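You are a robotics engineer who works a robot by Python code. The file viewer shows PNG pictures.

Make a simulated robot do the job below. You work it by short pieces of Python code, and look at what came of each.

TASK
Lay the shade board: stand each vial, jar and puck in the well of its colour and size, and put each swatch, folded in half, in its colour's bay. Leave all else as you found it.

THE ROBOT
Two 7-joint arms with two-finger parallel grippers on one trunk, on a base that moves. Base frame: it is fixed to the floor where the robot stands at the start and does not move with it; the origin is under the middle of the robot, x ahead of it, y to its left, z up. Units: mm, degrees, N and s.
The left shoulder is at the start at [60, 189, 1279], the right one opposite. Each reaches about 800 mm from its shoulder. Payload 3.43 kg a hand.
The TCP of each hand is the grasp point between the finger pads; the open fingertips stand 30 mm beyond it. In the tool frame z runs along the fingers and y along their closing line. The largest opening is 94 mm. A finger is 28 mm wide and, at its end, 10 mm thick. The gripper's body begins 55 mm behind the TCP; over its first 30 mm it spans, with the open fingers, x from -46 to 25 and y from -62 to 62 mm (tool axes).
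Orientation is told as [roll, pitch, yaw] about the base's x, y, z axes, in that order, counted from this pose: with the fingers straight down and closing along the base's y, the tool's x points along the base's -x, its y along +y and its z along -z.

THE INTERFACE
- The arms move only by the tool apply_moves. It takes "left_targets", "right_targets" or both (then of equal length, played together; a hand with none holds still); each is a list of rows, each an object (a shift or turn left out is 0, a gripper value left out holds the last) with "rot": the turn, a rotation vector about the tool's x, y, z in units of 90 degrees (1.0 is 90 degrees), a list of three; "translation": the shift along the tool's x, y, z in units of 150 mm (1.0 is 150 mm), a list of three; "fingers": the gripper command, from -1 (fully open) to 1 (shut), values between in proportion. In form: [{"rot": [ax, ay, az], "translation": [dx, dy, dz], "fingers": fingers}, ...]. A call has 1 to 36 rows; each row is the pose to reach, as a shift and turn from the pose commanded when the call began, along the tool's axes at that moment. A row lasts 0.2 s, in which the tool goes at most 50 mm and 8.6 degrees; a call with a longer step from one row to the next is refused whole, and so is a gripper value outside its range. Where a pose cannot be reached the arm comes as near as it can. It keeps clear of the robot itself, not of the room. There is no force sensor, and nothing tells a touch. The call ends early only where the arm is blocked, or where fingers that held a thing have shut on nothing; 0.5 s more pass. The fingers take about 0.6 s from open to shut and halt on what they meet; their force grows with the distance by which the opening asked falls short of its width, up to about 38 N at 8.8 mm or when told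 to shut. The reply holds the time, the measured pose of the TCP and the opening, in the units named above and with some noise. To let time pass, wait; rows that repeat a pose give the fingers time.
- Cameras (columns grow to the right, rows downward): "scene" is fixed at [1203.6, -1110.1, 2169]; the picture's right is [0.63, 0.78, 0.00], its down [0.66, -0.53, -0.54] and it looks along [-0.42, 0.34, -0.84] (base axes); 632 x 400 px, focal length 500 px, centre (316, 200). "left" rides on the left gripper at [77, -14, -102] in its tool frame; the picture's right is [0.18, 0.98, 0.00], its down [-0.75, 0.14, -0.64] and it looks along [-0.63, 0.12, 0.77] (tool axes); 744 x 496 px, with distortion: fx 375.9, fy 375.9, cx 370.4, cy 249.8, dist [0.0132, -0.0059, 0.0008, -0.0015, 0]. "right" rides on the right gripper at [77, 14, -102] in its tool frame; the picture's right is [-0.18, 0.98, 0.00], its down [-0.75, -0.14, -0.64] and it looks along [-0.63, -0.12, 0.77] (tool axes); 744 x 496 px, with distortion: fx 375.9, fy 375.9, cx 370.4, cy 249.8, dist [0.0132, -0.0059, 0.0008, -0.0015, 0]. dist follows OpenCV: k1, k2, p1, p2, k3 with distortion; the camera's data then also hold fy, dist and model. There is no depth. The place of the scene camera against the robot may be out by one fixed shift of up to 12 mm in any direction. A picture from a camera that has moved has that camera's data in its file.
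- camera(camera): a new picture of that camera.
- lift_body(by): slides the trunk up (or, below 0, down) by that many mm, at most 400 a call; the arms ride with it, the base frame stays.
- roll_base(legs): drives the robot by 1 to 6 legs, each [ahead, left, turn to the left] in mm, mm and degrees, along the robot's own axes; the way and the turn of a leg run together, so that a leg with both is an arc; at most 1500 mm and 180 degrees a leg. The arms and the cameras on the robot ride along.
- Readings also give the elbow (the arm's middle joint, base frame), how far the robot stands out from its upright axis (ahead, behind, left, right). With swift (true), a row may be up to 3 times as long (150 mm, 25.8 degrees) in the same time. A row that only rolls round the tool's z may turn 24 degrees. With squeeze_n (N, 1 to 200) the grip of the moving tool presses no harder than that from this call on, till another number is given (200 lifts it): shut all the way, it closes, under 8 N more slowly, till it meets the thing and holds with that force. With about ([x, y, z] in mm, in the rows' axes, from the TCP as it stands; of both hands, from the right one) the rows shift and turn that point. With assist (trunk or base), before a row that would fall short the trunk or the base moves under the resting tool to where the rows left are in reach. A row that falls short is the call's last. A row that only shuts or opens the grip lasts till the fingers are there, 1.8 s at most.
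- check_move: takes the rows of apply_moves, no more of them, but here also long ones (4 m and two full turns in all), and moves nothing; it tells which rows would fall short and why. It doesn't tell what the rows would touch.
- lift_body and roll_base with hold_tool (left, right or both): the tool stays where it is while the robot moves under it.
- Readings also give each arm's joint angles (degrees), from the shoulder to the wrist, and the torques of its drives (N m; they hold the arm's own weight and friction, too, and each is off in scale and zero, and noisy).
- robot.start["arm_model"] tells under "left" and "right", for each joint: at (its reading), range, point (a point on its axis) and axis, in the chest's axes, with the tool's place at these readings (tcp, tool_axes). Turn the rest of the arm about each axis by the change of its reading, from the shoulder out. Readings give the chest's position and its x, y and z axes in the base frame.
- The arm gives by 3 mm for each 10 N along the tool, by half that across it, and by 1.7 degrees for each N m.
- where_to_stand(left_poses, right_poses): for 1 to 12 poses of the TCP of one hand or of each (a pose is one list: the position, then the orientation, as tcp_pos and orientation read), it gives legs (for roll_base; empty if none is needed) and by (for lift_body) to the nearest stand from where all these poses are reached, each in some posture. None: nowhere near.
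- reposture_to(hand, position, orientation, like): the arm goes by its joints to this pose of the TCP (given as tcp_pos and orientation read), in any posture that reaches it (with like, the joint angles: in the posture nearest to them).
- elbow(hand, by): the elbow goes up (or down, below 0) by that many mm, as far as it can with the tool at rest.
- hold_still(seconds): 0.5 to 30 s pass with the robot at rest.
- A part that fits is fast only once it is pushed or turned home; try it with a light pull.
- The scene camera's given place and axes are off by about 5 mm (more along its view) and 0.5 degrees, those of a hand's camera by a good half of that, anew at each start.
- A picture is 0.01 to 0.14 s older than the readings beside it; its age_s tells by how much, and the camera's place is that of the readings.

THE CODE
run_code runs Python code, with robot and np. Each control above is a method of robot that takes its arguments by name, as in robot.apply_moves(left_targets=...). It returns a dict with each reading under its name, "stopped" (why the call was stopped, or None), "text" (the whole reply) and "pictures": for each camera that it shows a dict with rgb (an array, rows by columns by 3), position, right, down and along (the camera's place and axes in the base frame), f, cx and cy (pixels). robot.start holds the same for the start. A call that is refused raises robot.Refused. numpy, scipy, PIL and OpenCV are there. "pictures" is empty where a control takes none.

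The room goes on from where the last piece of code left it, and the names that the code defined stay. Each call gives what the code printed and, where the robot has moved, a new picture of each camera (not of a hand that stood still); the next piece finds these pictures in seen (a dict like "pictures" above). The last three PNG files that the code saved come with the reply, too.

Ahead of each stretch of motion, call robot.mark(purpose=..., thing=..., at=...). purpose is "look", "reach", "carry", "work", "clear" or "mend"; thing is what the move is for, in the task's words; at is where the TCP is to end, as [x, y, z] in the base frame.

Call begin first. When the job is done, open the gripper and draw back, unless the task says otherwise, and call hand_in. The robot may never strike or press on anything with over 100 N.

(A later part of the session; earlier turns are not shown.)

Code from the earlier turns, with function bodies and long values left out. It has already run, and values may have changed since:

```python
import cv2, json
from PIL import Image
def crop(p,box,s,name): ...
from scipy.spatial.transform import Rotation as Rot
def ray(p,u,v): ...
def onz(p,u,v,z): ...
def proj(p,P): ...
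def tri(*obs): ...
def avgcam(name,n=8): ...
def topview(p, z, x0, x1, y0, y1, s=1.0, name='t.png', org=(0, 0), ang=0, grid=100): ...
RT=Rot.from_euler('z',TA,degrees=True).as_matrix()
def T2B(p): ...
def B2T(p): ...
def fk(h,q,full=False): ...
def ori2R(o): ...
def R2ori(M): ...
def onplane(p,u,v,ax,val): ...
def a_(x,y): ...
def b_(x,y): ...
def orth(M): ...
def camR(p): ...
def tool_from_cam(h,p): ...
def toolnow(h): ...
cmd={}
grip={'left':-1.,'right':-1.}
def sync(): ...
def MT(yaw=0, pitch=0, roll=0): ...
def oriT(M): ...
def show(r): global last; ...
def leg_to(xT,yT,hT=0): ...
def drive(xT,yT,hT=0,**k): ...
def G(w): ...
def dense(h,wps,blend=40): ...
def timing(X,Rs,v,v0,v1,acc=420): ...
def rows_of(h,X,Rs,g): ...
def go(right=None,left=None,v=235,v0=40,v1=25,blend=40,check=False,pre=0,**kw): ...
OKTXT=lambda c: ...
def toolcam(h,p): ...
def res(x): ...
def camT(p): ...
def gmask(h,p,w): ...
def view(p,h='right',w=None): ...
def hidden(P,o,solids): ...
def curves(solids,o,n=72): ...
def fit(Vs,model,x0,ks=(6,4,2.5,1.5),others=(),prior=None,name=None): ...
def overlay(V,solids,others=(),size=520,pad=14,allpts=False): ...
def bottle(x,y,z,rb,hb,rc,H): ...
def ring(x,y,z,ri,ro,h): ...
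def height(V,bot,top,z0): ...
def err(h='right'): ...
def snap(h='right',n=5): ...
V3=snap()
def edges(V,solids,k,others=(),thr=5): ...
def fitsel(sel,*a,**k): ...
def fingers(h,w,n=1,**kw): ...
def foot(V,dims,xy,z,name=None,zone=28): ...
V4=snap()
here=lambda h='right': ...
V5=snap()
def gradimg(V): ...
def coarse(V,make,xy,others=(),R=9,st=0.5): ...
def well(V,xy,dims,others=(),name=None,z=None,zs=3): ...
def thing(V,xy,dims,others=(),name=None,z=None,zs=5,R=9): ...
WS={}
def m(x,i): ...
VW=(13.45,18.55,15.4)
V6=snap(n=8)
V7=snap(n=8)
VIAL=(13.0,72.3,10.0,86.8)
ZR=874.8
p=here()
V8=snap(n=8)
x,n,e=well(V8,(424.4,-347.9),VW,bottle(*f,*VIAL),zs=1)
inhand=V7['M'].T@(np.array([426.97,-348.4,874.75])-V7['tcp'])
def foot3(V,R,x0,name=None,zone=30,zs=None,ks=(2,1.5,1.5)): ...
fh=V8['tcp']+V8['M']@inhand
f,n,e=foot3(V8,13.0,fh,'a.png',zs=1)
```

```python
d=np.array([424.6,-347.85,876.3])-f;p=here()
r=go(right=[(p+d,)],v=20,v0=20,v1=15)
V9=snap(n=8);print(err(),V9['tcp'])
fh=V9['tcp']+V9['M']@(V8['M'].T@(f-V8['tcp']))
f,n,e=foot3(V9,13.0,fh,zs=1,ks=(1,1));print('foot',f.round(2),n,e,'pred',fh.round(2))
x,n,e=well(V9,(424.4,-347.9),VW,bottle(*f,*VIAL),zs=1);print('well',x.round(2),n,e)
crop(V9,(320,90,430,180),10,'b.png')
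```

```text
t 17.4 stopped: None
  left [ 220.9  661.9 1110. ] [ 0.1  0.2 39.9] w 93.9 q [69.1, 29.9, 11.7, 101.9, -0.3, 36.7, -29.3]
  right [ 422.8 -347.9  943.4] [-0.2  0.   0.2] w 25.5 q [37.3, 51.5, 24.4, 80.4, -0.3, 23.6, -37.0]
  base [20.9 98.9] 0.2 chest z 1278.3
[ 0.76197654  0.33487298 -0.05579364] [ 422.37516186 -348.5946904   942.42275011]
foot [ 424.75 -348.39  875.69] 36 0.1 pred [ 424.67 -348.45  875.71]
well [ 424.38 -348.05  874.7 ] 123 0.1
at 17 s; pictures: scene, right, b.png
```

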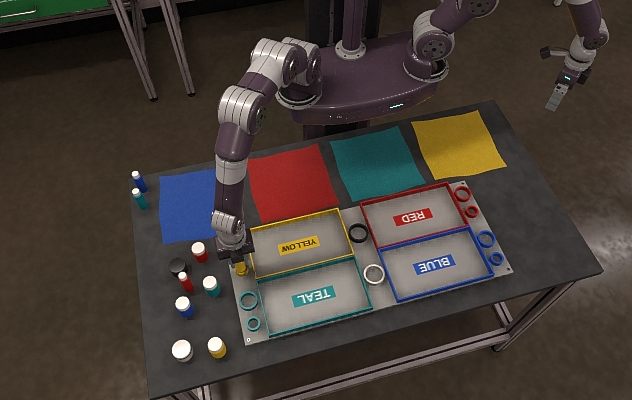

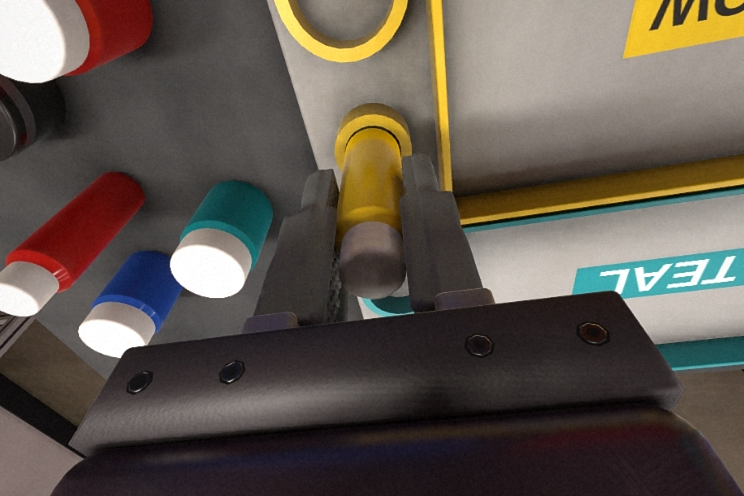

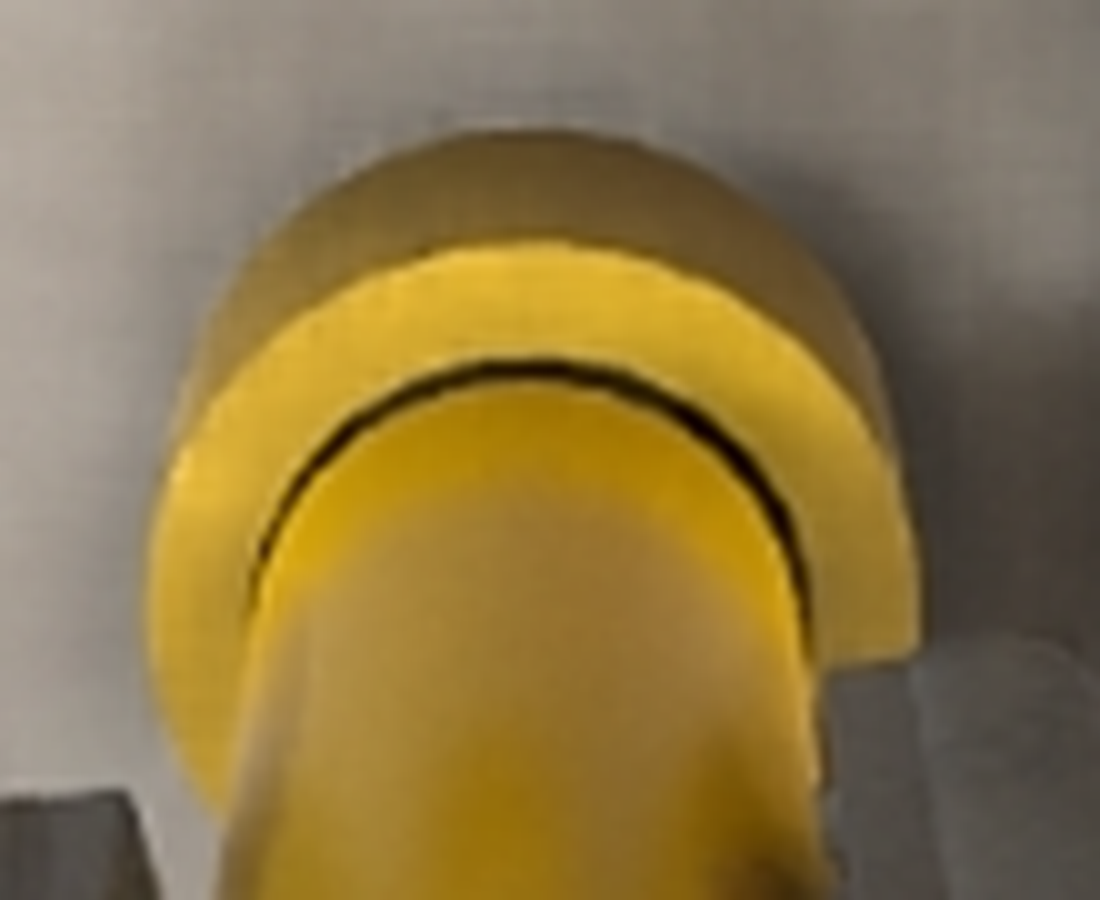

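```python
p=here()
robot.mark(purpose='carry',thing='yellow vial',at=T2B(p+[0,0,-16]).round().tolist())
r=go(right=[(p+[-.35,.25,-.6],),(p+[-.35,.25,-5],)],v=15,v0=12,v1=15,blend=.3);e=err();print(e)
if e[2]<1.5:
    r=go(right=[(p+[-.2,.25,-17],)],v=30,v0=25,v1=15);print(err(),r['right_joint torques'])
V10=snap();crop(V10,(300,90,450,310),4,'b.png')
```

```text
t 18.2 stopped: None
  left [ 221.   661.9 1109.9] [ 0.1  0.2 39.9] w 93.9 q [69.1, 29.9, 11.7, 101.9, -0.3, 36.6, -29.3]
  right [ 423.  -347.9  938.6] [-0.2  0.   0.2] w 25.5 q [37.3, 52.2, 24.5, 79.9, -0.4, 23.3, -37.0]
  base [20.9 98.9] 0.2 chest z 1278.4
[1.13493014 0.05844063 0.3653402 ]
t 19.0 stopped: None
  left [ 221.1  662.  1109.9] [ 0.1  0.2 39.9] w 93.9 q [69.1, 29.9, 11.7, 101.9, -0.3, 36.6, -29.3]
  right [ 422.8 -348.1  926.8] [-0.2  0.   0.2] w 25.5 q [37.4, 54.2, 24.6, 78.6, -0.2, 22.6, -37.2]
  base [20.9 98.9] 0.2 chest z 1278.4
[ 1.0637227  -0.03159957  0.75190744] [0.63, -15.91, -7.89, -2.3, -0.09, -0.02, 0.02]
at 19 s; pictures: scene, right, b.png
```

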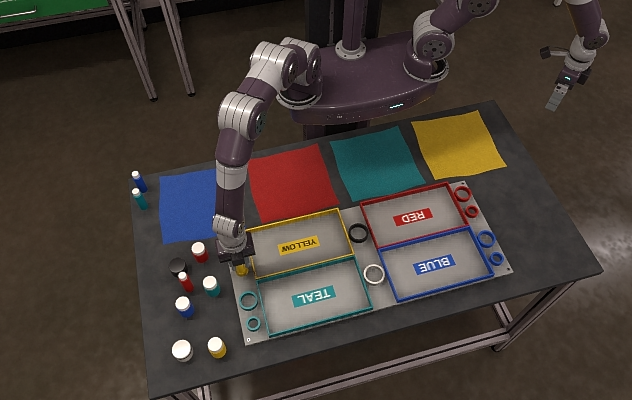

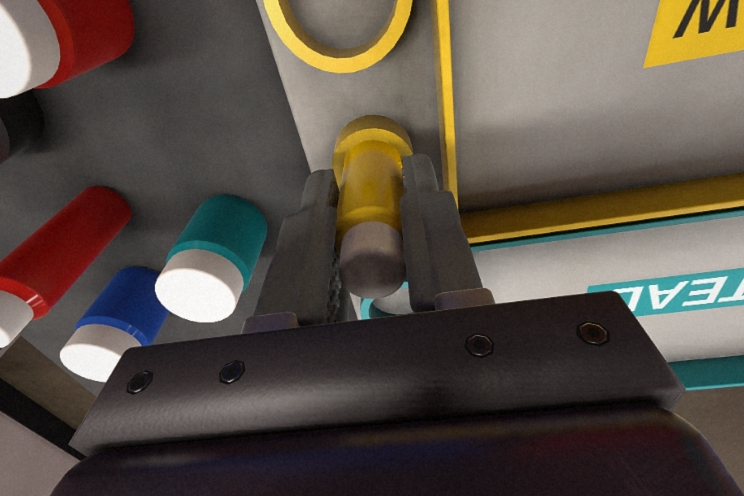

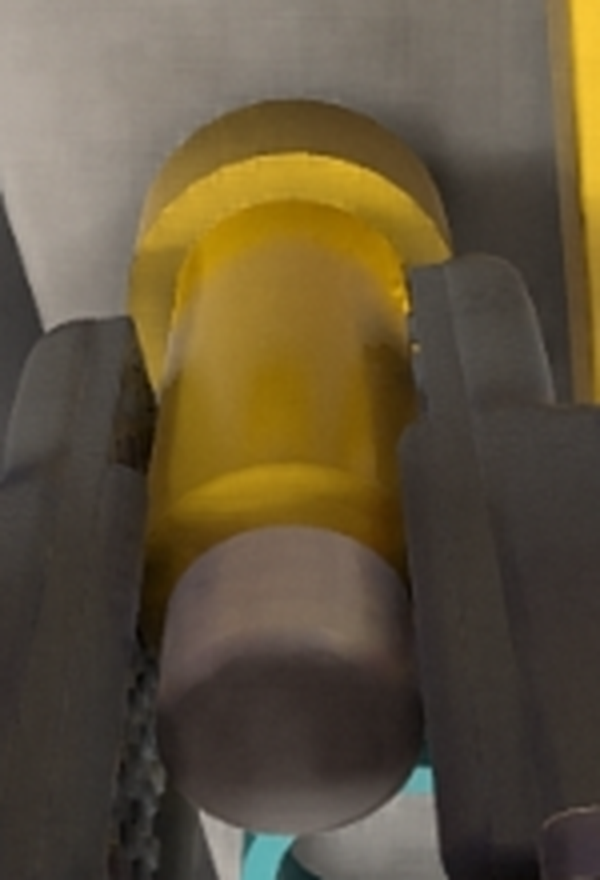

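```python
def mark(purpose,thing,pT): robot.mark(purpose=purpose,thing=thing,at=T2B(pT).round().tolist())
mark('clear','yellow vial',here());r=fingers('right',48)
p=here();hov=np.array([128,-603,988.]);mark('reach','teal vial',hov)
r=go(right=[((p[0],p[1],1010),),((hov[0],hov[1],1010),None,56),(hov,)],blend=[35,20])
VA=snap()
x,n,e=thing(VA,hov[:2],VIAL,name='a.png');print(x.round(2),n,e,err())
```

```text
t 19.7 stopped: None
  left [ 221.   662.  1109.9] [ 0.1  0.2 39.9] w 93.9 q [69.1, 29.9, 11.7, 101.9, -0.3, 36.6, -29.3]
  right [ 422.7 -347.8  925.9] [-0.2  0.1  0.2] w 48.3 q [37.4, 54.2, 24.6, 78.6, -0.4, 22.5, -37.0]
  base [20.9 98.9] 0.2 chest z 1278.3
t 23.6 stopped: None
  left [ 219.9  661.  1110.3] [ 0.1  0.1 39.9] w 93.9 q [69.1, 29.9, 11.7, 101.9, -0.3, 36.6, -29.3]
  right [ 130.  -602.7  988.6] [-0.1  0.   0. ] w 54.3 q [84.8, 61.2, 13.2, 61.5, -0.1, 44.0, -84.5]
  base [20.9 98.9] 0.2 chest z 1278.5
[ 131.5  -603.85  848.05] 224 0.29 [ 1.60074652 -0.46532122 -0.0896856 ]
at 24 s; pictures: scene, right, a.png
```

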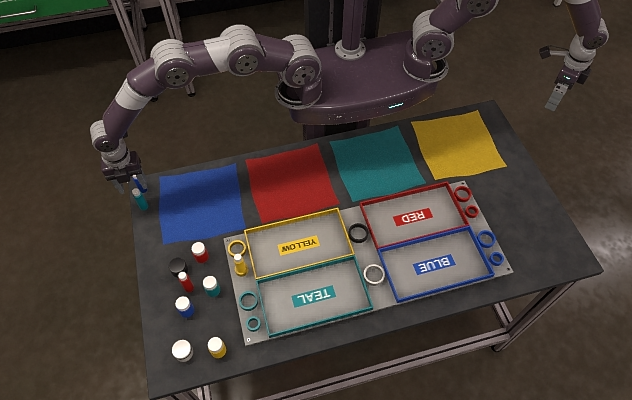

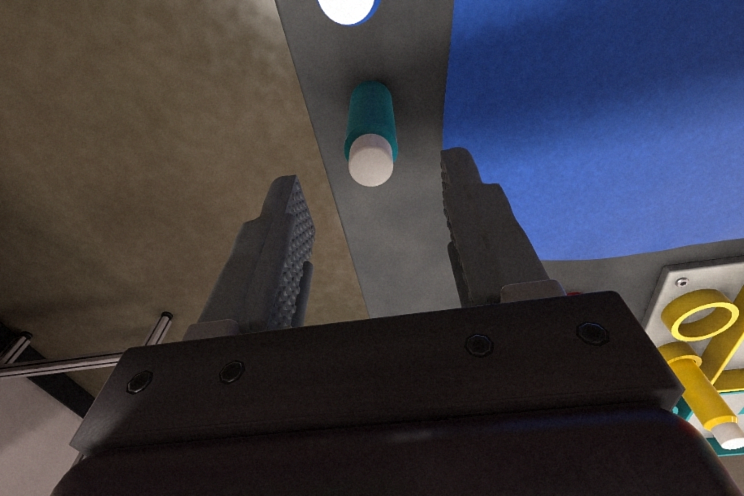

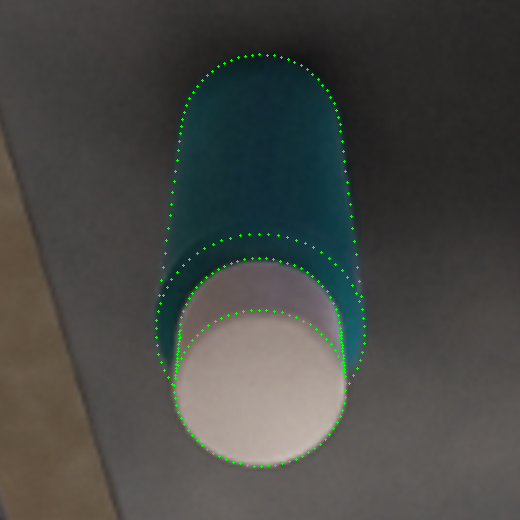

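```python
for V in(V3,V4,V5,V6):
    x0=V['tcp']+V['M']@np.array([-.5,.9,69.5])
    xx,n,e=fit([V],lambda x,i:bottle(*x,*VIAL),x0,ks=(2,1.5,1.5));print((V['M'].T@(xx-V['tcp'])).round(2),n,e)
def grasp(name,x,dims,dz,wopen,sq=15):
    M=RT.T@cmd['right'][1];e=err();tgt=np.array(x)-M@np.array([0,0.9,dz])-e*[1,1,0]
    mark('reach',name,tgt);p=here()
    go(right=[((tgt[0],tgt[1],p[2]-14),),(tgt,None,wopen)],blend=12,v=150)
    Va=snap();xa,n,e=thing(Va,x[:2],dims,z=x[2],R=3);ih=Va['M'].T@(xa-Va['tcp']);print('before',xa.round(2),ih.round(2),n,e)
    assert abs(ih[1]-.9)<2.5 and abs(ih[0])<5
    fingers('right',0,squeeze_n=sq)
    Vb=snap();xb,n,e=fit([Vb],lambda x,i:bottle(*x,*dims),xa,ks=(3,2,1.5,1.5),name='a.png');ih=Vb['M'].T@(xb-Vb['tcp']);print('after',xb.round(2),ih.round(2),n,e)
    return Va,Vb,ih
Va,Vb,ih=grasp('teal vial',[131,-603.8,849],VIAL,69.5,44)
```

```text
[ 0.32  0.8  68.26] 160 0.17
[-0.23  0.34 69.03] 81 0.13
[-0.08  0.55 68.6 ] 95 0.3
[5.000e-02 5.100e-01 6.861e+01] 95 0.22
t 24.9 stopped: None
  left [ 219.9  661.  1110.3] [ 0.1  0.1 39.9] w 93.9 q [69.1, 29.9, 11.7, 101.9, -0.3, 36.6, -29.3]
  right [ 131.  -603.8  919.6] [0.3 0.1 0. ] w 44.5 q [84.7, 72.5, 12.6, 53.7, -0.1, 41.5, -84.3]
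  base [20.9 98.9] 0.2 chest z 1278.5
before [ 130.22 -603.66  849.47] [3.000e-02 3.600e-01 6.939e+01] 188 0.25
t 26.2 stopped: None
  left [ 219.7  661.1 1110.2] [ 0.1  0.1 39.9] w 93.9 q [69.1, 29.9, 11.7, 101.9, -0.3, 36.6, -29.3]
  right [ 131.4 -603.9  919.6] [-0.   0.3  0. ] w 25.5 q [84.5, 72.2, 12.8, 53.9, -0.4, 41.0, -83.9]
  base [20.9 98.9] 0.2 chest z 1278.5
after [ 130.65 -603.97  849.06] [-0.2   0.42 69.95] 83 0.23
at 26 s; pictures: scene, right, a.png
```

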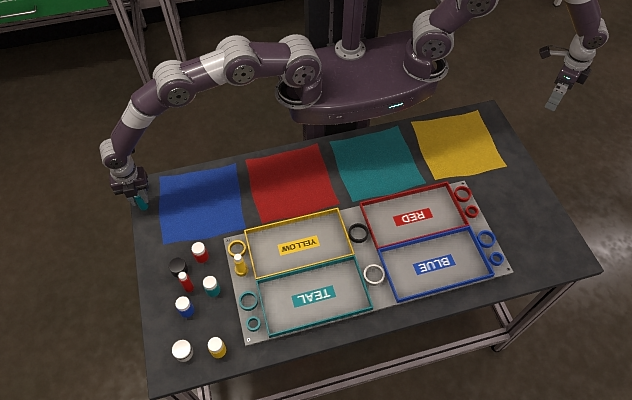

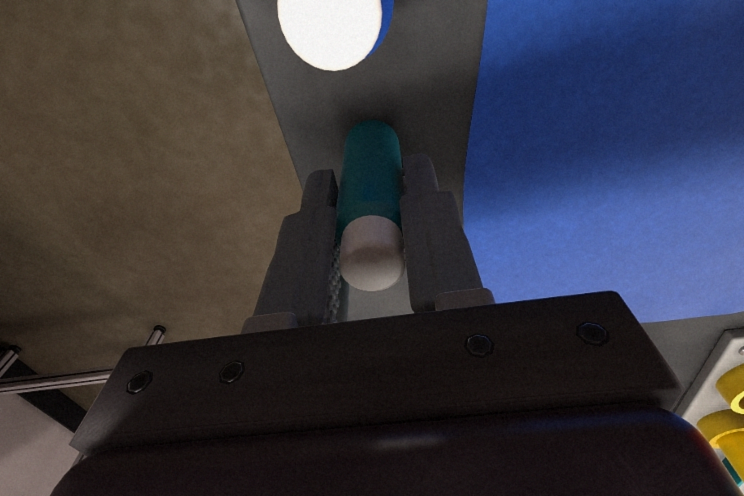

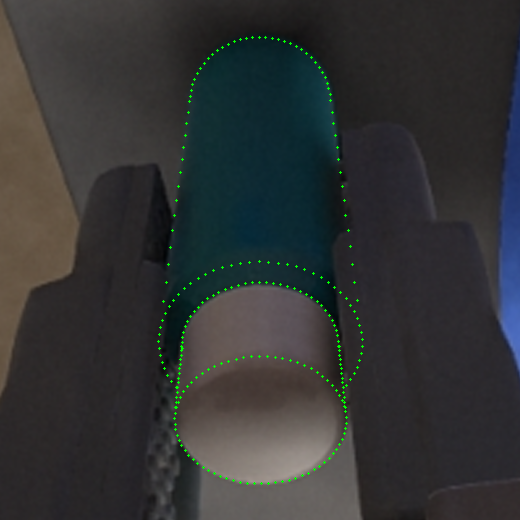

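```python
inhand=ih+np.array([-.45,0,1.0])
WT={k:v+np.array([12.65,5.85]) for k,v in WS.items()}
W=WT['teal vial'];p=here();mark('carry','teal vial',[*W,859.4+71])
r=go(right=[((p[0],p[1],1030),),((W[0]-25-30,W[1]-18,1030),),((W[0]-26,W[1]-1,ZR+22+71),)],blend=[45,40])
r=drive(46,99,0.2)
VB=snap();fh=VB['tcp']+VB['M']@inhand
f,n,e=foot3(VB,13.0,fh,'a.png',zs=.3);print('foot',f.round(2),n,e,'pred',fh.round(2))
x,n,e=well(VB,W,VW,bottle(*f,*VIAL),'b.png',zs=3);print('well',x.round(2),n,e)
```

```text
t 30.4 stopped: None
  left [ 220.9  662.  1109.6] [ 0.1  0.2 39.9] w 93.9 q [69.2, 29.8, 11.7, 101.9, -0.3, 36.6, -29.4]
  right [ 564.8 -347.7  968.8] [0. 0. 0.] w 25.5 q [28.4, 72.5, 8.7, 47.4, 0.0, 51.3, -28.2]
  base [20.9 98.9] 0.2 chest z 1278.3
t 31.9 stopped: None
  left [ 246.6  662.1 1109.7] [ 0.2  0.2 39.8] w 93.9 q [69.3, 29.8, 11.7, 102.0, -0.2, 36.6, -29.4]
  right [ 590.  -347.3  968.2] [-0.1  0.   0. ] w 25.5 q [28.4, 72.3, 8.8, 47.6, 0.0, 51.1, -28.2]
  base [ 44.5 100.6] 0.5 chest z 1278.2
foot [ 589.73 -347.52  896.79] 40 0.12 pred [ 590.26 -347.72  896.78]
well [ 589.44 -345.05  875.1 ] 157 0.13
at 32 s; pictures: scene, right, left, a.png, b.png
```

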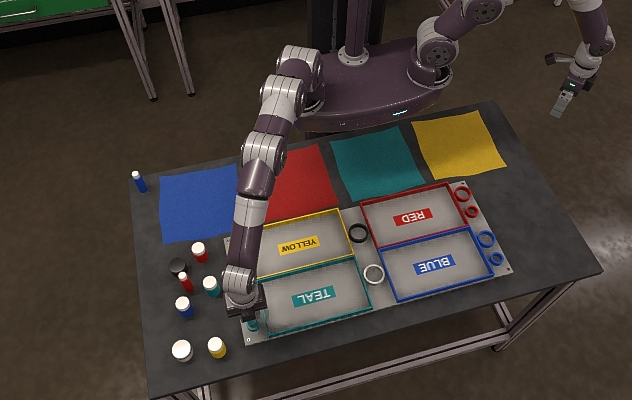

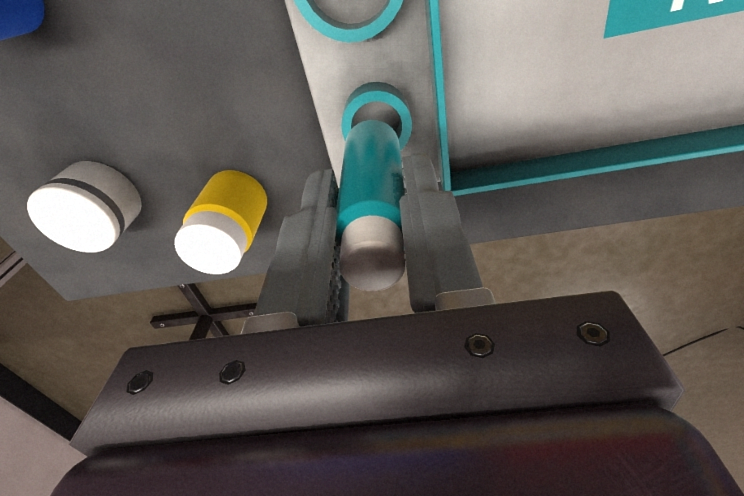

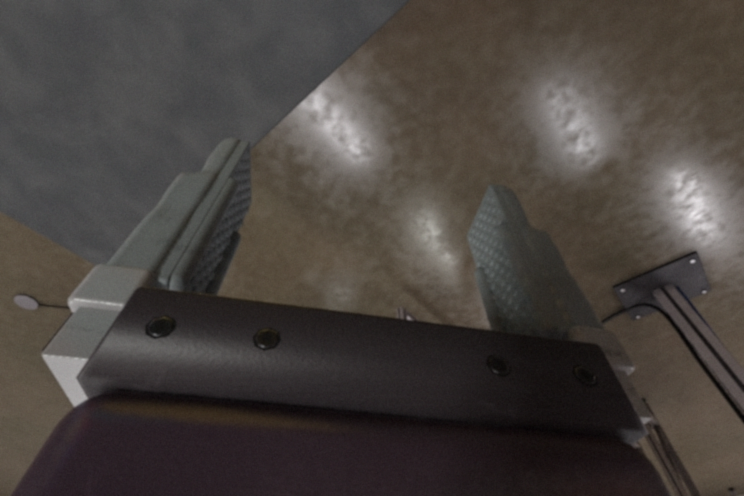

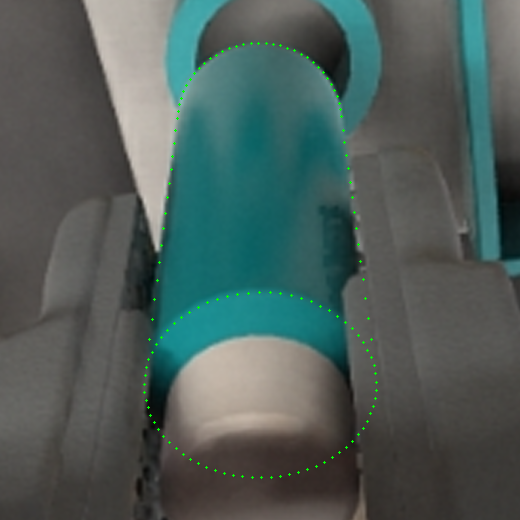

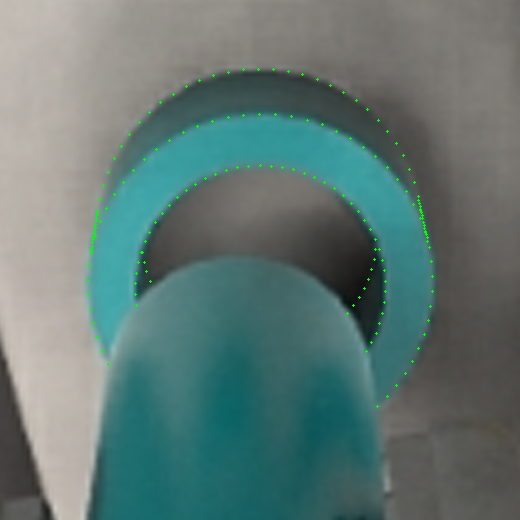

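```python
def approach(V,f,x,dims,wd,gap=2.0,others=()):
    ihd=V['M'].T@(f-V['tcp']);d=x+[0,0,gap]-f;p=here()
    go(right=[(p+d*[1,1,.55],),(p+d,)],v=60,v0=30,v1=12,blend=4)
    return measure(ihd,x,dims,wd,others)
def measure(ihd,x,dims,wd,others=()):
    V=snap(n=8);fh=V['tcp']+V['M']@ihd
    f,n,e=foot3(V,dims[0],fh,zs=.3,ks=(1,1));print('foot',f.round(2),n,e,'pred',fh.round(2))
    c=coarse(V,lambda a,b:ring(a,b,x[2],*wd),x[:2],bottle(*f,*dims)+list(others),R=1.5,st=.25)
    x2,n,e=fit([V],lambda v,i:ring(*v,*wd),[*c,x[2]],ks=(1.5,1.2,1.2),others=bottle(*f,*dims)+list(others),prior=lambda v:[(v[2]-x[2])/1.0],name='a.png')
    print('well',x2.round(2),n,e,'offset',(f-x2).round(2),'err',err().round(2))
    u=proj(V,x2).round().astype(int);k=int(wd[1]*3.2);crop(V,(u[0]-k,u[1]-k,u[0]+k,u[1]+k),450/k,'b.png')
    return V,f,x2
VB2,f2,x2=approach(VB,f,x,VIAL,VW)
```

```text
t 32.7 stopped: None
  left [ 245.7  662.  1109.9] [ 0.1  0.2 39.9] w 93.9 q [69.2, 29.8, 11.7, 101.9, -0.2, 36.6, -29.4]
  right [ 589.  -345.3  948.3] [-0.1  0.   0. ] w 25.5 q [28.2, 75.3, 8.7, 45.8, 0.0, 50.0, -28.0]
  base [ 44.4 100.6] 0.5 chest z 1278.6
foot [ 588.72 -345.66  876.77] 41 0.07 pred [ 588.67 -345.45  876.76]
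well [ 589.93 -345.2   874.91] 117 0.17 offset [-1.21 -0.47  1.87] err [-0.83 -0.4  -0.34]
at 33 s; pictures: scene, right, a.png, b.png
```

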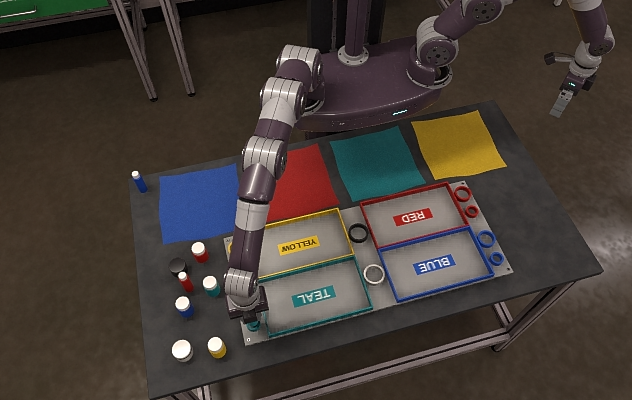

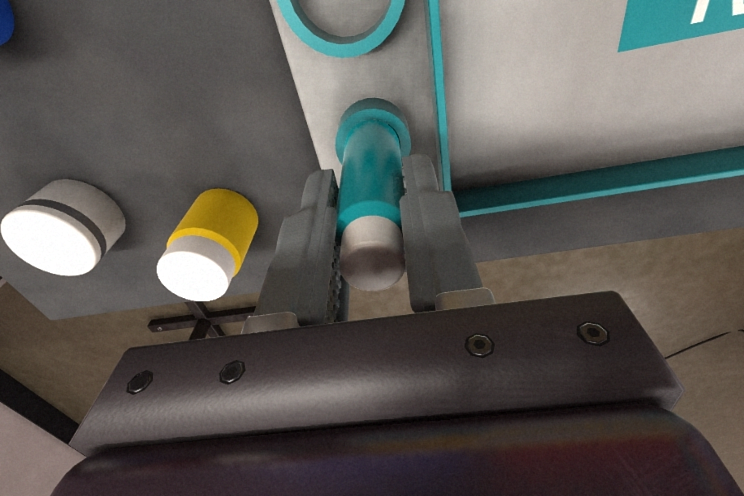

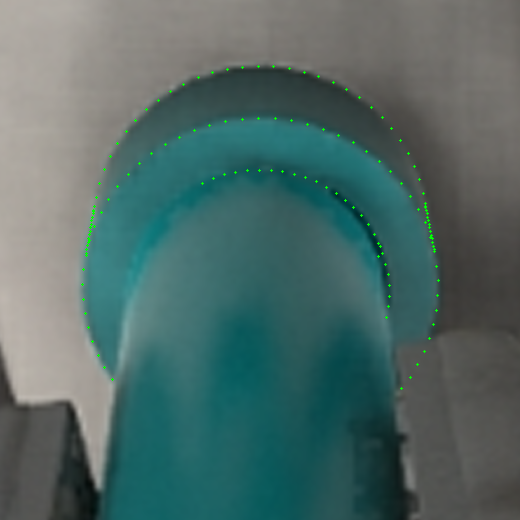

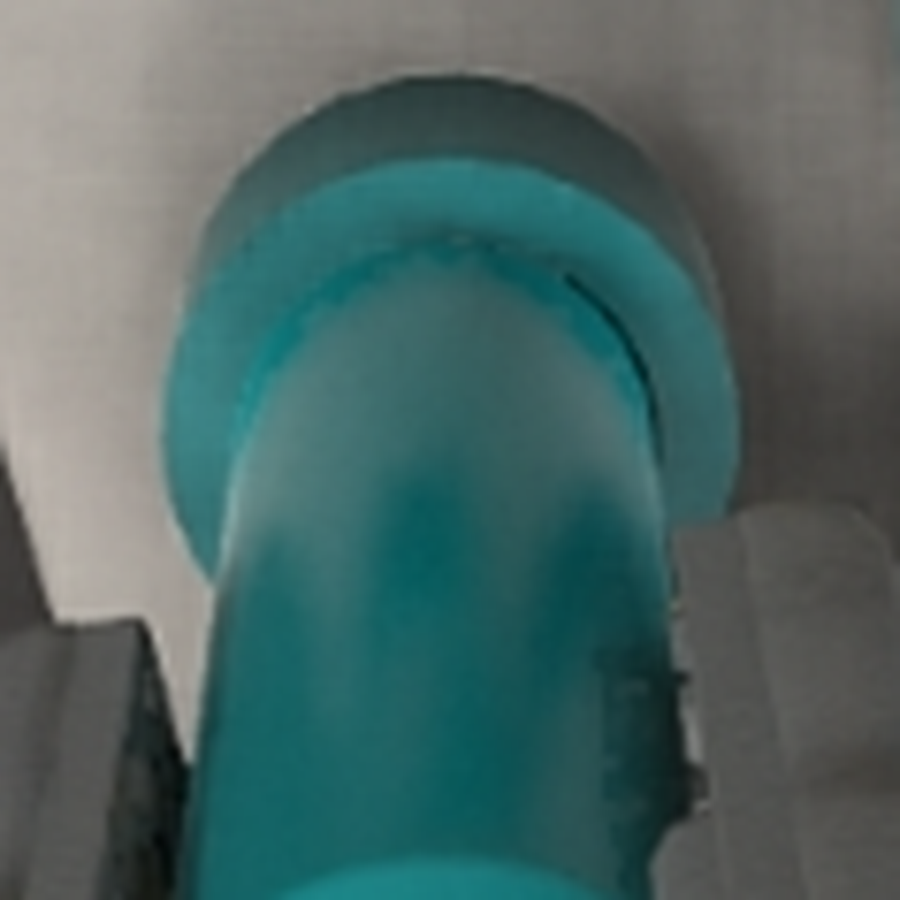

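```python
def rowsT(h,pts,**kw):
    X=[T2B(p) for p in pts];M=Rot.from_matrix(cmd[h][1])
    r=robot.apply_moves(**{h+'_targets':rows_of(h,X,[M]*len(X),[grip[h]]*len(X))},**kw);cmd[h]=(X[-1],cmd[h][1]);show(r)
    if r['stopped']: print(r['text'])
    return r
def insert(f,x,depth):
    p=here();e0=err();d=x-f;q=p+d*[1,1,0];g=-d[2]
    r=rowsT('right',[q-[0,0,.25*g],q-[0,0,.6*g],q-[0,0,g+1],q-[0,0,g+4]]);e=err()-e0;print('entry',e.round(2),r['right_joint torques'])
    if e[2]>1.6: print('CAUGHT');return False
    r=rowsT('right',[q-[0,0,g+4+(depth-3.6)*k] for k in(.35,.75,1)]);print('floor',(err()-e0).round(2),r['right_joint torques']);return True
ok=insert(f2,x2+[-.1,-.05,0],15.4)
V=snap();crop(V,(300,90,450,310),4,'b.png')
```

```text
t 34.0 stopped: None
  left [ 245.9  662.  1109.7] [ 0.1  0.2 39.9] w 93.9 q [69.2, 29.8, 11.7, 101.9, -0.2, 36.6, -29.4]
  right [ 590.5 -344.6  943.3] [-0.2 -0.1  0. ] w 25.5 q [28.1, 76.4, 8.4, 44.9, -0.1, 50.0, -27.8]
  base [ 44.4 100.6] 0.5 chest z 1278.5
entry [0.44 0.24 0.64] [-0.1, -18.33, -10.24, -4.71, 0.06, 0.21, 0.01]
t 35.1 stopped: None
  left [ 245.9  662.1 1109.8] [ 0.1  0.2 39.9] w 93.9 q [69.2, 29.8, 11.7, 101.9, -0.2, 36.6, -29.4]
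  right [ 590.4 -345.1  931.1] [-0.1 -0.1  0. ] w 25.5 q [28.1, 78.5, 8.1, 43.4, 0.0, 49.7, -27.9]
  base [ 44.4 100.6] 0.5 chest z 1278.5
floor [ 0.12 -0.04  0.57] [-0.11, -18.4, -10.18, -4.63, -0.01, 0.28, 0.04]
at 35 s; pictures: scene, right, b.png
```

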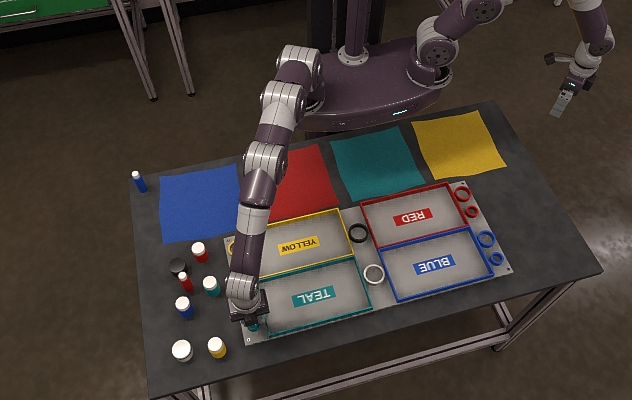

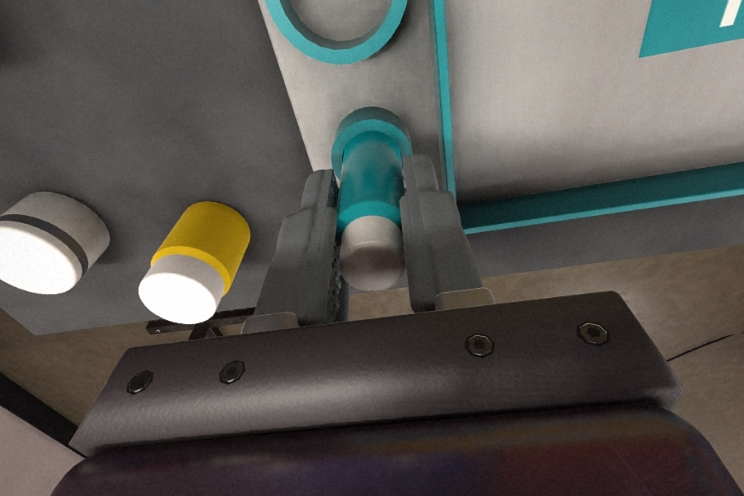

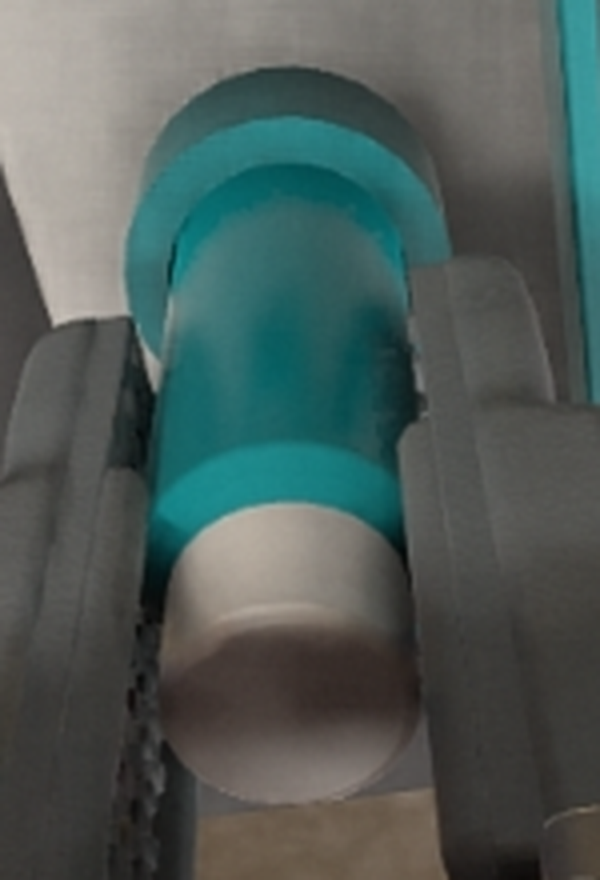

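```python
mark('clear','teal vial',here());r=fingers('right',46)
p=here();hov=np.array([433,-501,988.]);mark('reach','red vial',hov)
r=go(right=[((p[0],p[1],1005),),((hov[0],hov[1],1005),MT(8),50),(hov,)],blend=[30,16])
VA=snap()
x,n,e=thing(VA,hov[:2],VIAL,name='a.png');print(x.round(2),n,e,err())
```

```text
t 35.6 stopped: None
  left [ 245.8  662.3 1109.7] [ 0.1  0.2 39.9] w 93.9 q [69.2, 29.8, 11.7, 101.9, -0.3, 36.6, -29.4]
  right [ 590.3 -344.4  931.2] [-0.1  0.   0. ] w 46.4 q [28.1, 78.7, 8.0, 43.2, -0.1, 49.9, -27.8]
  base [ 44.4 100.6] 0.5 chest z 1278.6
t 38.4 stopped: None
  left [ 245.8  661.6 1110. ] [ 0.2  0.2 39.9] w 93.9 q [69.1, 29.9, 11.7, 101.9, -0.3, 36.6, -29.3]
  right [ 433.3 -500.9  988.5] [ 0.  -0.1  8. ] w 49.4 q [51.8, 62.8, 13.7, 56.8, 0.2, 46.6, -59.8]
  base [ 44.4 100.6] 0.5 chest z 1278.6
[ 436.7  -501.35  848.7 ] 236 0.27 [-0.29827141 -0.40186998 -0.01618157]
at 38 s; pictures: scene, right, a.png
```

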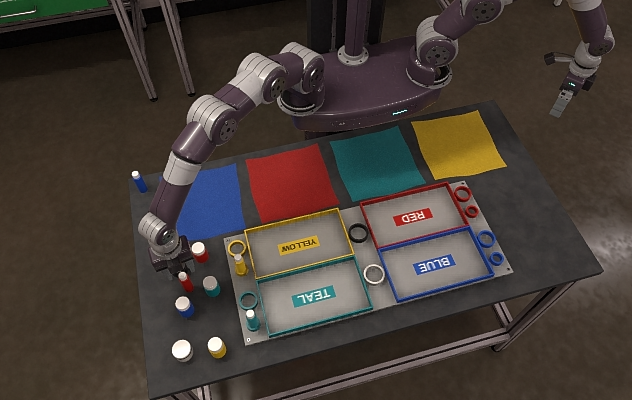

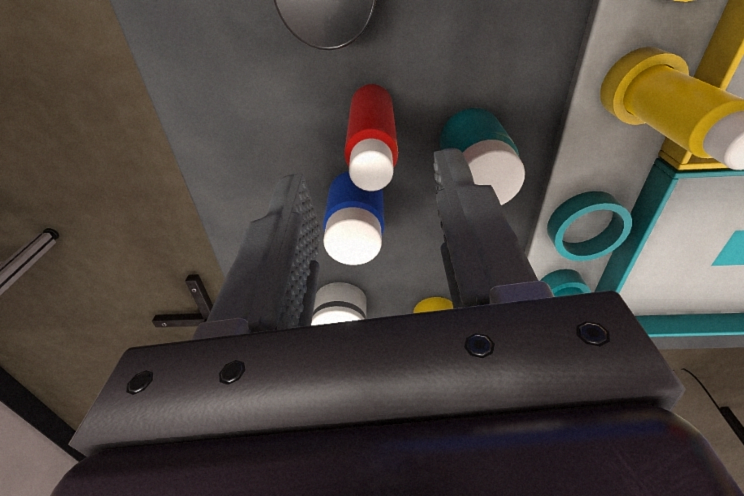

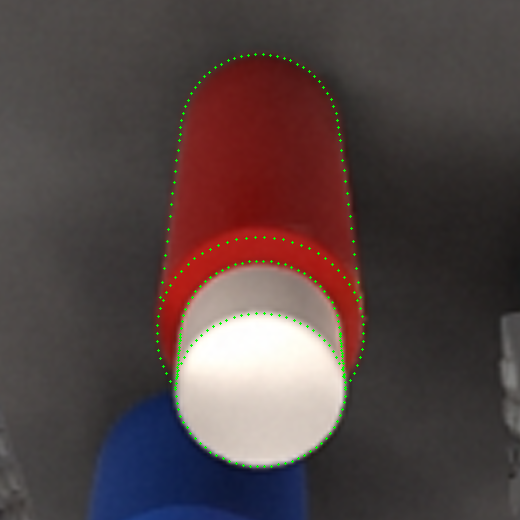

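```python
Va,Vb,ih=grasp('red vial',x+[-.5,0,.7],VIAL,69.5,42)
RV=(VA,Va,Vb)
inhand=ih+np.array([-.45,0,1.0])
W=WT['red vial'];p=here();mark('carry','red vial',[*W,859.4+71])
r=go(right=[((p[0],p[1],1040),),((W[0],W[1]-1,1040),MT(0)),((W[0],W[1]-1,ZR+22+71),)],blend=[35,60])
VB=snap();fh=VB['tcp']+VB['M']@inhand
f,n,e=foot3(VB,13.0,fh,'a.png',zs=.3);print('foot',f.round(2),n,e,'pred',fh.round(2))
x,n,e=well(VB,W,VW,bottle(*f,*VIAL),'b.png',zs=3);print('well',x.round(2),n,e)
```

```text
t 39.7 stopped: None
  left [ 245.8  661.6 1110. ] [ 0.2  0.2 39.9] w 93.9 q [69.1, 29.9, 11.7, 101.9, -0.3, 36.6, -29.3]
  right [ 436.8 -501.1  919.3] [ 0.  -0.3  8. ] w 42.2 q [51.6, 74.4, 12.6, 48.7, 0.4, 44.1, -59.7]
  base [ 44.4 100.6] 0.5 chest z 1278.6
before [ 435.8  -501.52  849.54] [ 0.87  0.23 69.08] 184 0.37
t 40.9 stopped: None
  left [ 245.8  661.6 1110. ] [ 0.2  0.2 39.9] w 93.9 q [69.1, 29.9, 11.7, 101.9, -0.3, 36.6, -29.3]
  right [ 436.8 -500.9  919.4] [ 0.1 -0.1  8. ] w 25.5 q [51.6, 74.5, 12.5, 48.7, 0.2, 44.3, -59.5]
  base [ 44.4 100.6] 0.5 chest z 1278.5
after [ 435.85 -500.98  849.51] [ 0.49  0.38 69.23] 91 0.16
t 46.8 stopped: None
  left [ 245.7  663.1 1109.3] [ 0.1  0.2 39.9] w 93.9 q [69.0, 29.5, 11.8, 102.3, -0.3, 36.5, -29.1]
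  right [422.2 362.2 968.4] [ 0.2 -0.1  0.1] w 25.1 q [-54.7, 72.0, 10.5, 45.4, 0.0, 51.6, 54.8]
  base [ 44.4 100.6] 0.5 chest z 1278.4
foot [421.79 362.25 897.45] 39 0.14 pred [421.94 362.21 897.46]
well [413.62 366.45 874.8 ] 189 0.11
at 47 s; pictures: scene, right, a.png, b.png
```

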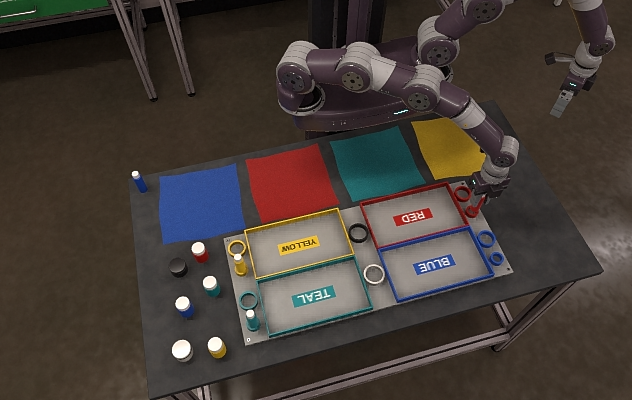

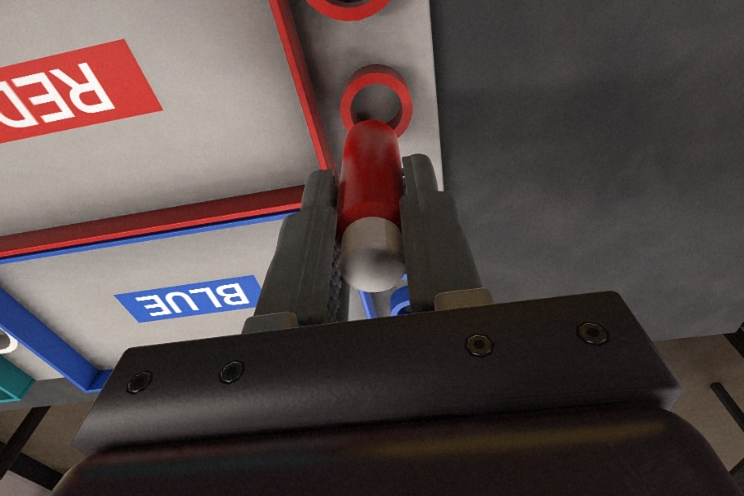

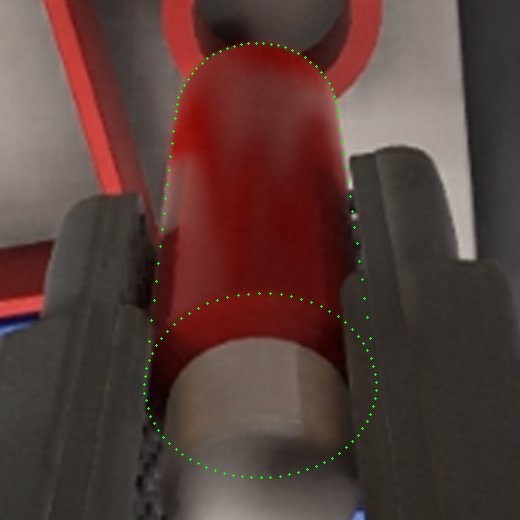

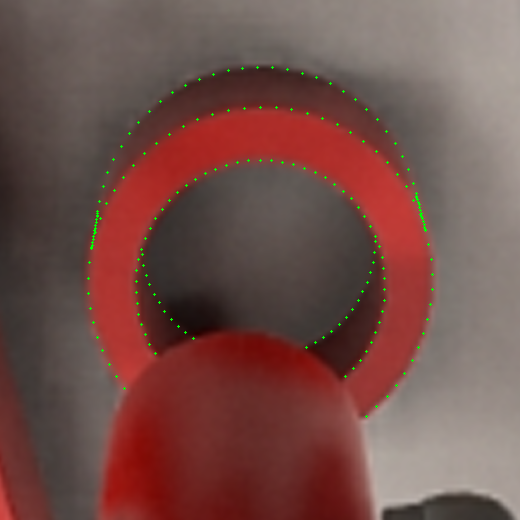

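```python
VB2,f2,x2=approach(VB,f,x,VIAL,VW)
if np.linalg.norm((f2-x2)[:2])<2 and np.linalg.norm(x2-x)<1.5: ok=insert(f2,x2,15.4)
V=snap();crop(V,(300,90,450,310),4,'c.png')
```

```text
t 47.8 stopped: None
  left [ 245.8  663.  1109.4] [ 0.1  0.2 39.9] w 93.9 q [69.0, 29.5, 11.8, 102.3, -0.3, 36.4, -29.1]
  right [414.  366.2 947.4] [ 0.1 -0.1  0.1] w 25.1 q [-55.7, 75.1, 10.4, 43.6, 0.0, 50.6, 55.8]
  base [ 44.4 100.6] 0.5 chest z 1278.4
foot [413.52 365.84 876.52] 39 0.08 pred [413.35 365.89 876.52]
well [413.75 366.09 873.78] 139 0.19 offset [-0.24 -0.25  2.74] err [-1.67 -0.31 -0.39]
t 48.9 stopped: None
  left [ 245.6  663.1 1109.3] [ 0.1  0.2 39.9] w 93.9 q [69.0, 29.5, 11.8, 102.3, -0.3, 36.4, -29.1]
  right [414.  366.2 941.4] [ 0.1 -0.1  0.1] w 24.7 q [-55.7, 76.2, 10.2, 42.8, 0.0, 50.5, 55.8]
  base [ 44.4 100.6] 0.5 chest z 1278.4
entry [-0.35  0.08  0.74] [0.48, -19.29, -9.96, -4.44, 0.05, -0.03, -0.04]
t 49.8 stopped: None
  left [ 244.9  662.6 1109.5] [ 0.1  0.2 39.9] w 93.9 q [69.1, 29.6, 11.8, 102.2, -0.3, 36.4, -29.1]
  right [414.  366.4 933.7] [ 0.1 -0.1  0.1] w 25.1 q [-55.6, 78.4, 9.4, 41.1, 0.0, 51.0, 55.8]
  base [ 44.4 100.6] 0.5 chest z 1278.6
floor [-0.24  0.17  4.92] [-0.27, -14.66, -6.86, -2.96, 0.11, -0.75, 0.05]
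at 50 s; pictures: scene, right, a.png, b.png, c.png
```

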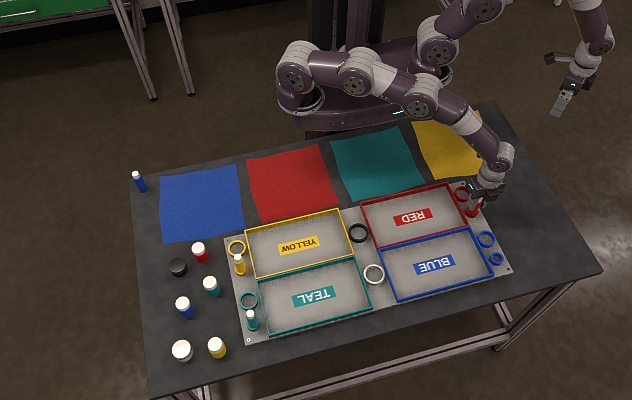

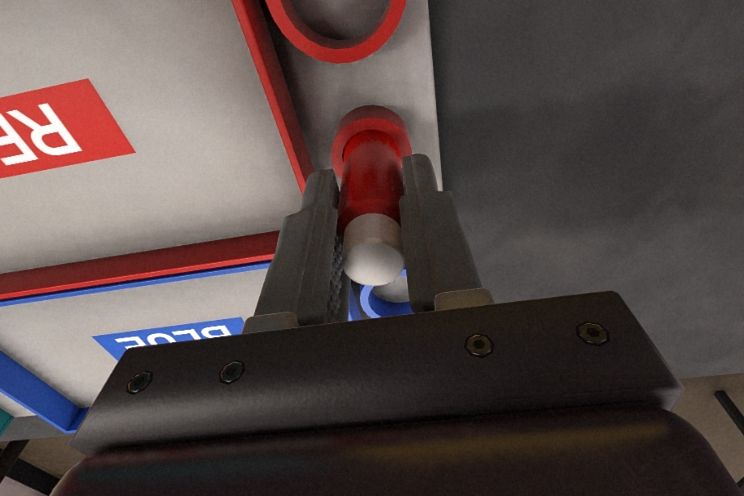

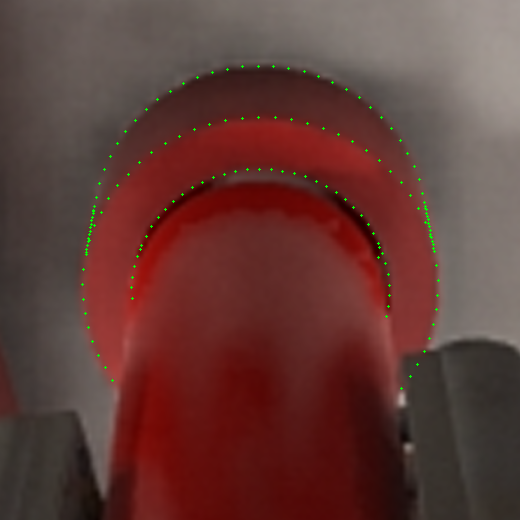

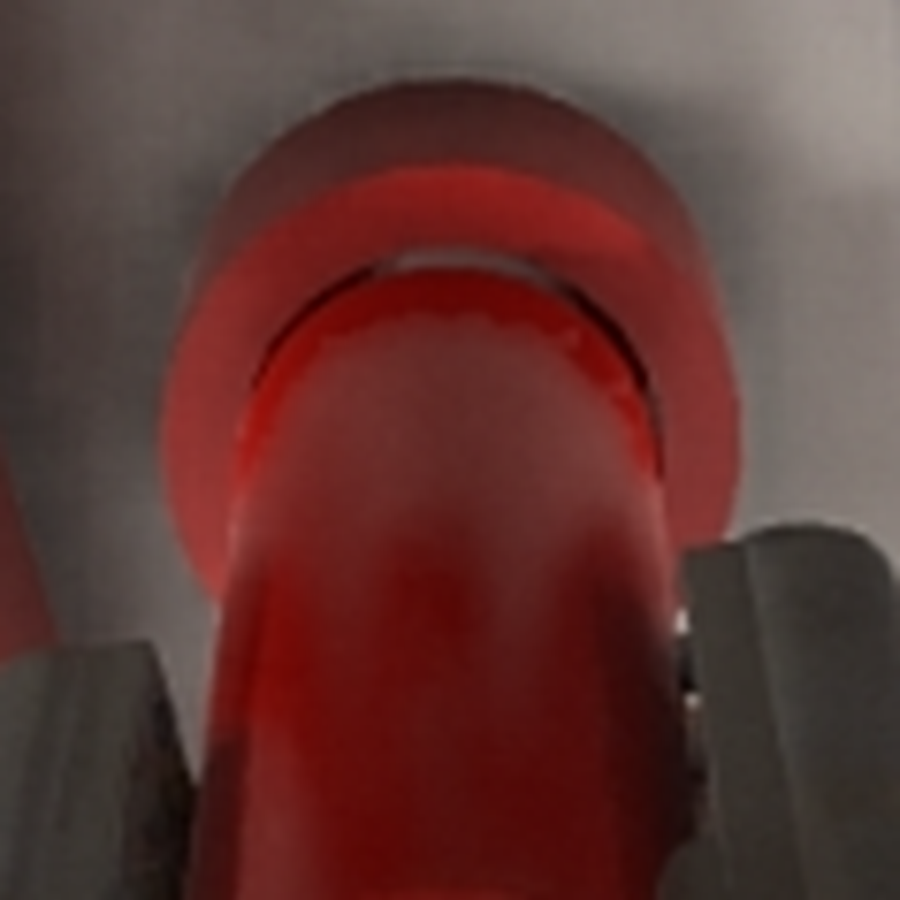

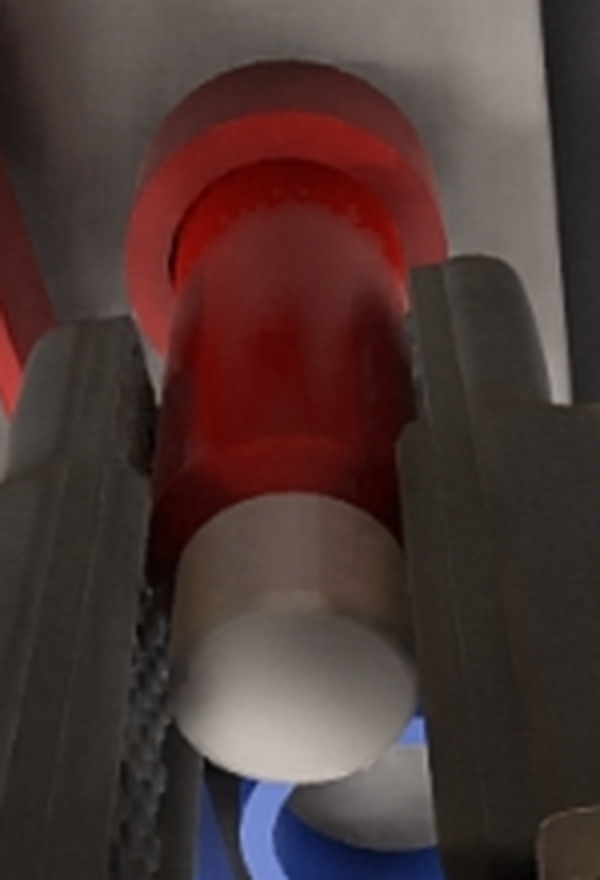

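```python
def capfit(V,x0,dims,name=None,ks=(4,3,2,1.5)):
    return fit([V],lambda x,i:[(x[0],x[1],x[2]+dims[1],x[2]+dims[3],-1,dims[2])],x0,ks=ks,name=name)
for nm,VV,dz in(('pick',Vb,69),('hover',VB,69),('rim',VB2,69),('now',V,73)):
    x_,n,e=capfit(VV,VV['tcp']+VV['M']@np.array([.5,.4,dz]),VIAL,'a.png');print(nm,x_.round(2),(VV['M'].T@(x_-VV['tcp'])).round(2),n,e)
Image.fromarray(np.hstack([cv2.resize(q['rgb'][100:310,320:430],None,fx=3.5,fy=3.5,interpolation=cv2.INTER_CUBIC) for q in(Vb,VB,VB2,V)])).save('b.png')
```

```text
pick [ 437.6  -500.87  847.79] [-1.26  0.25 70.94] 53 0.12
hover [423.31 361.9  896.66] [-1.330e+00  7.000e-02  7.103e+01] 42 0.1
rim [414.94 365.67 875.7 ] [-1.41  0.2  71.06] 43 0.09
now [416.6  366.   857.54] [-3.1   0.17 75.6 ] 48 0.13
at 50 s; pictures: a.png, b.png
```

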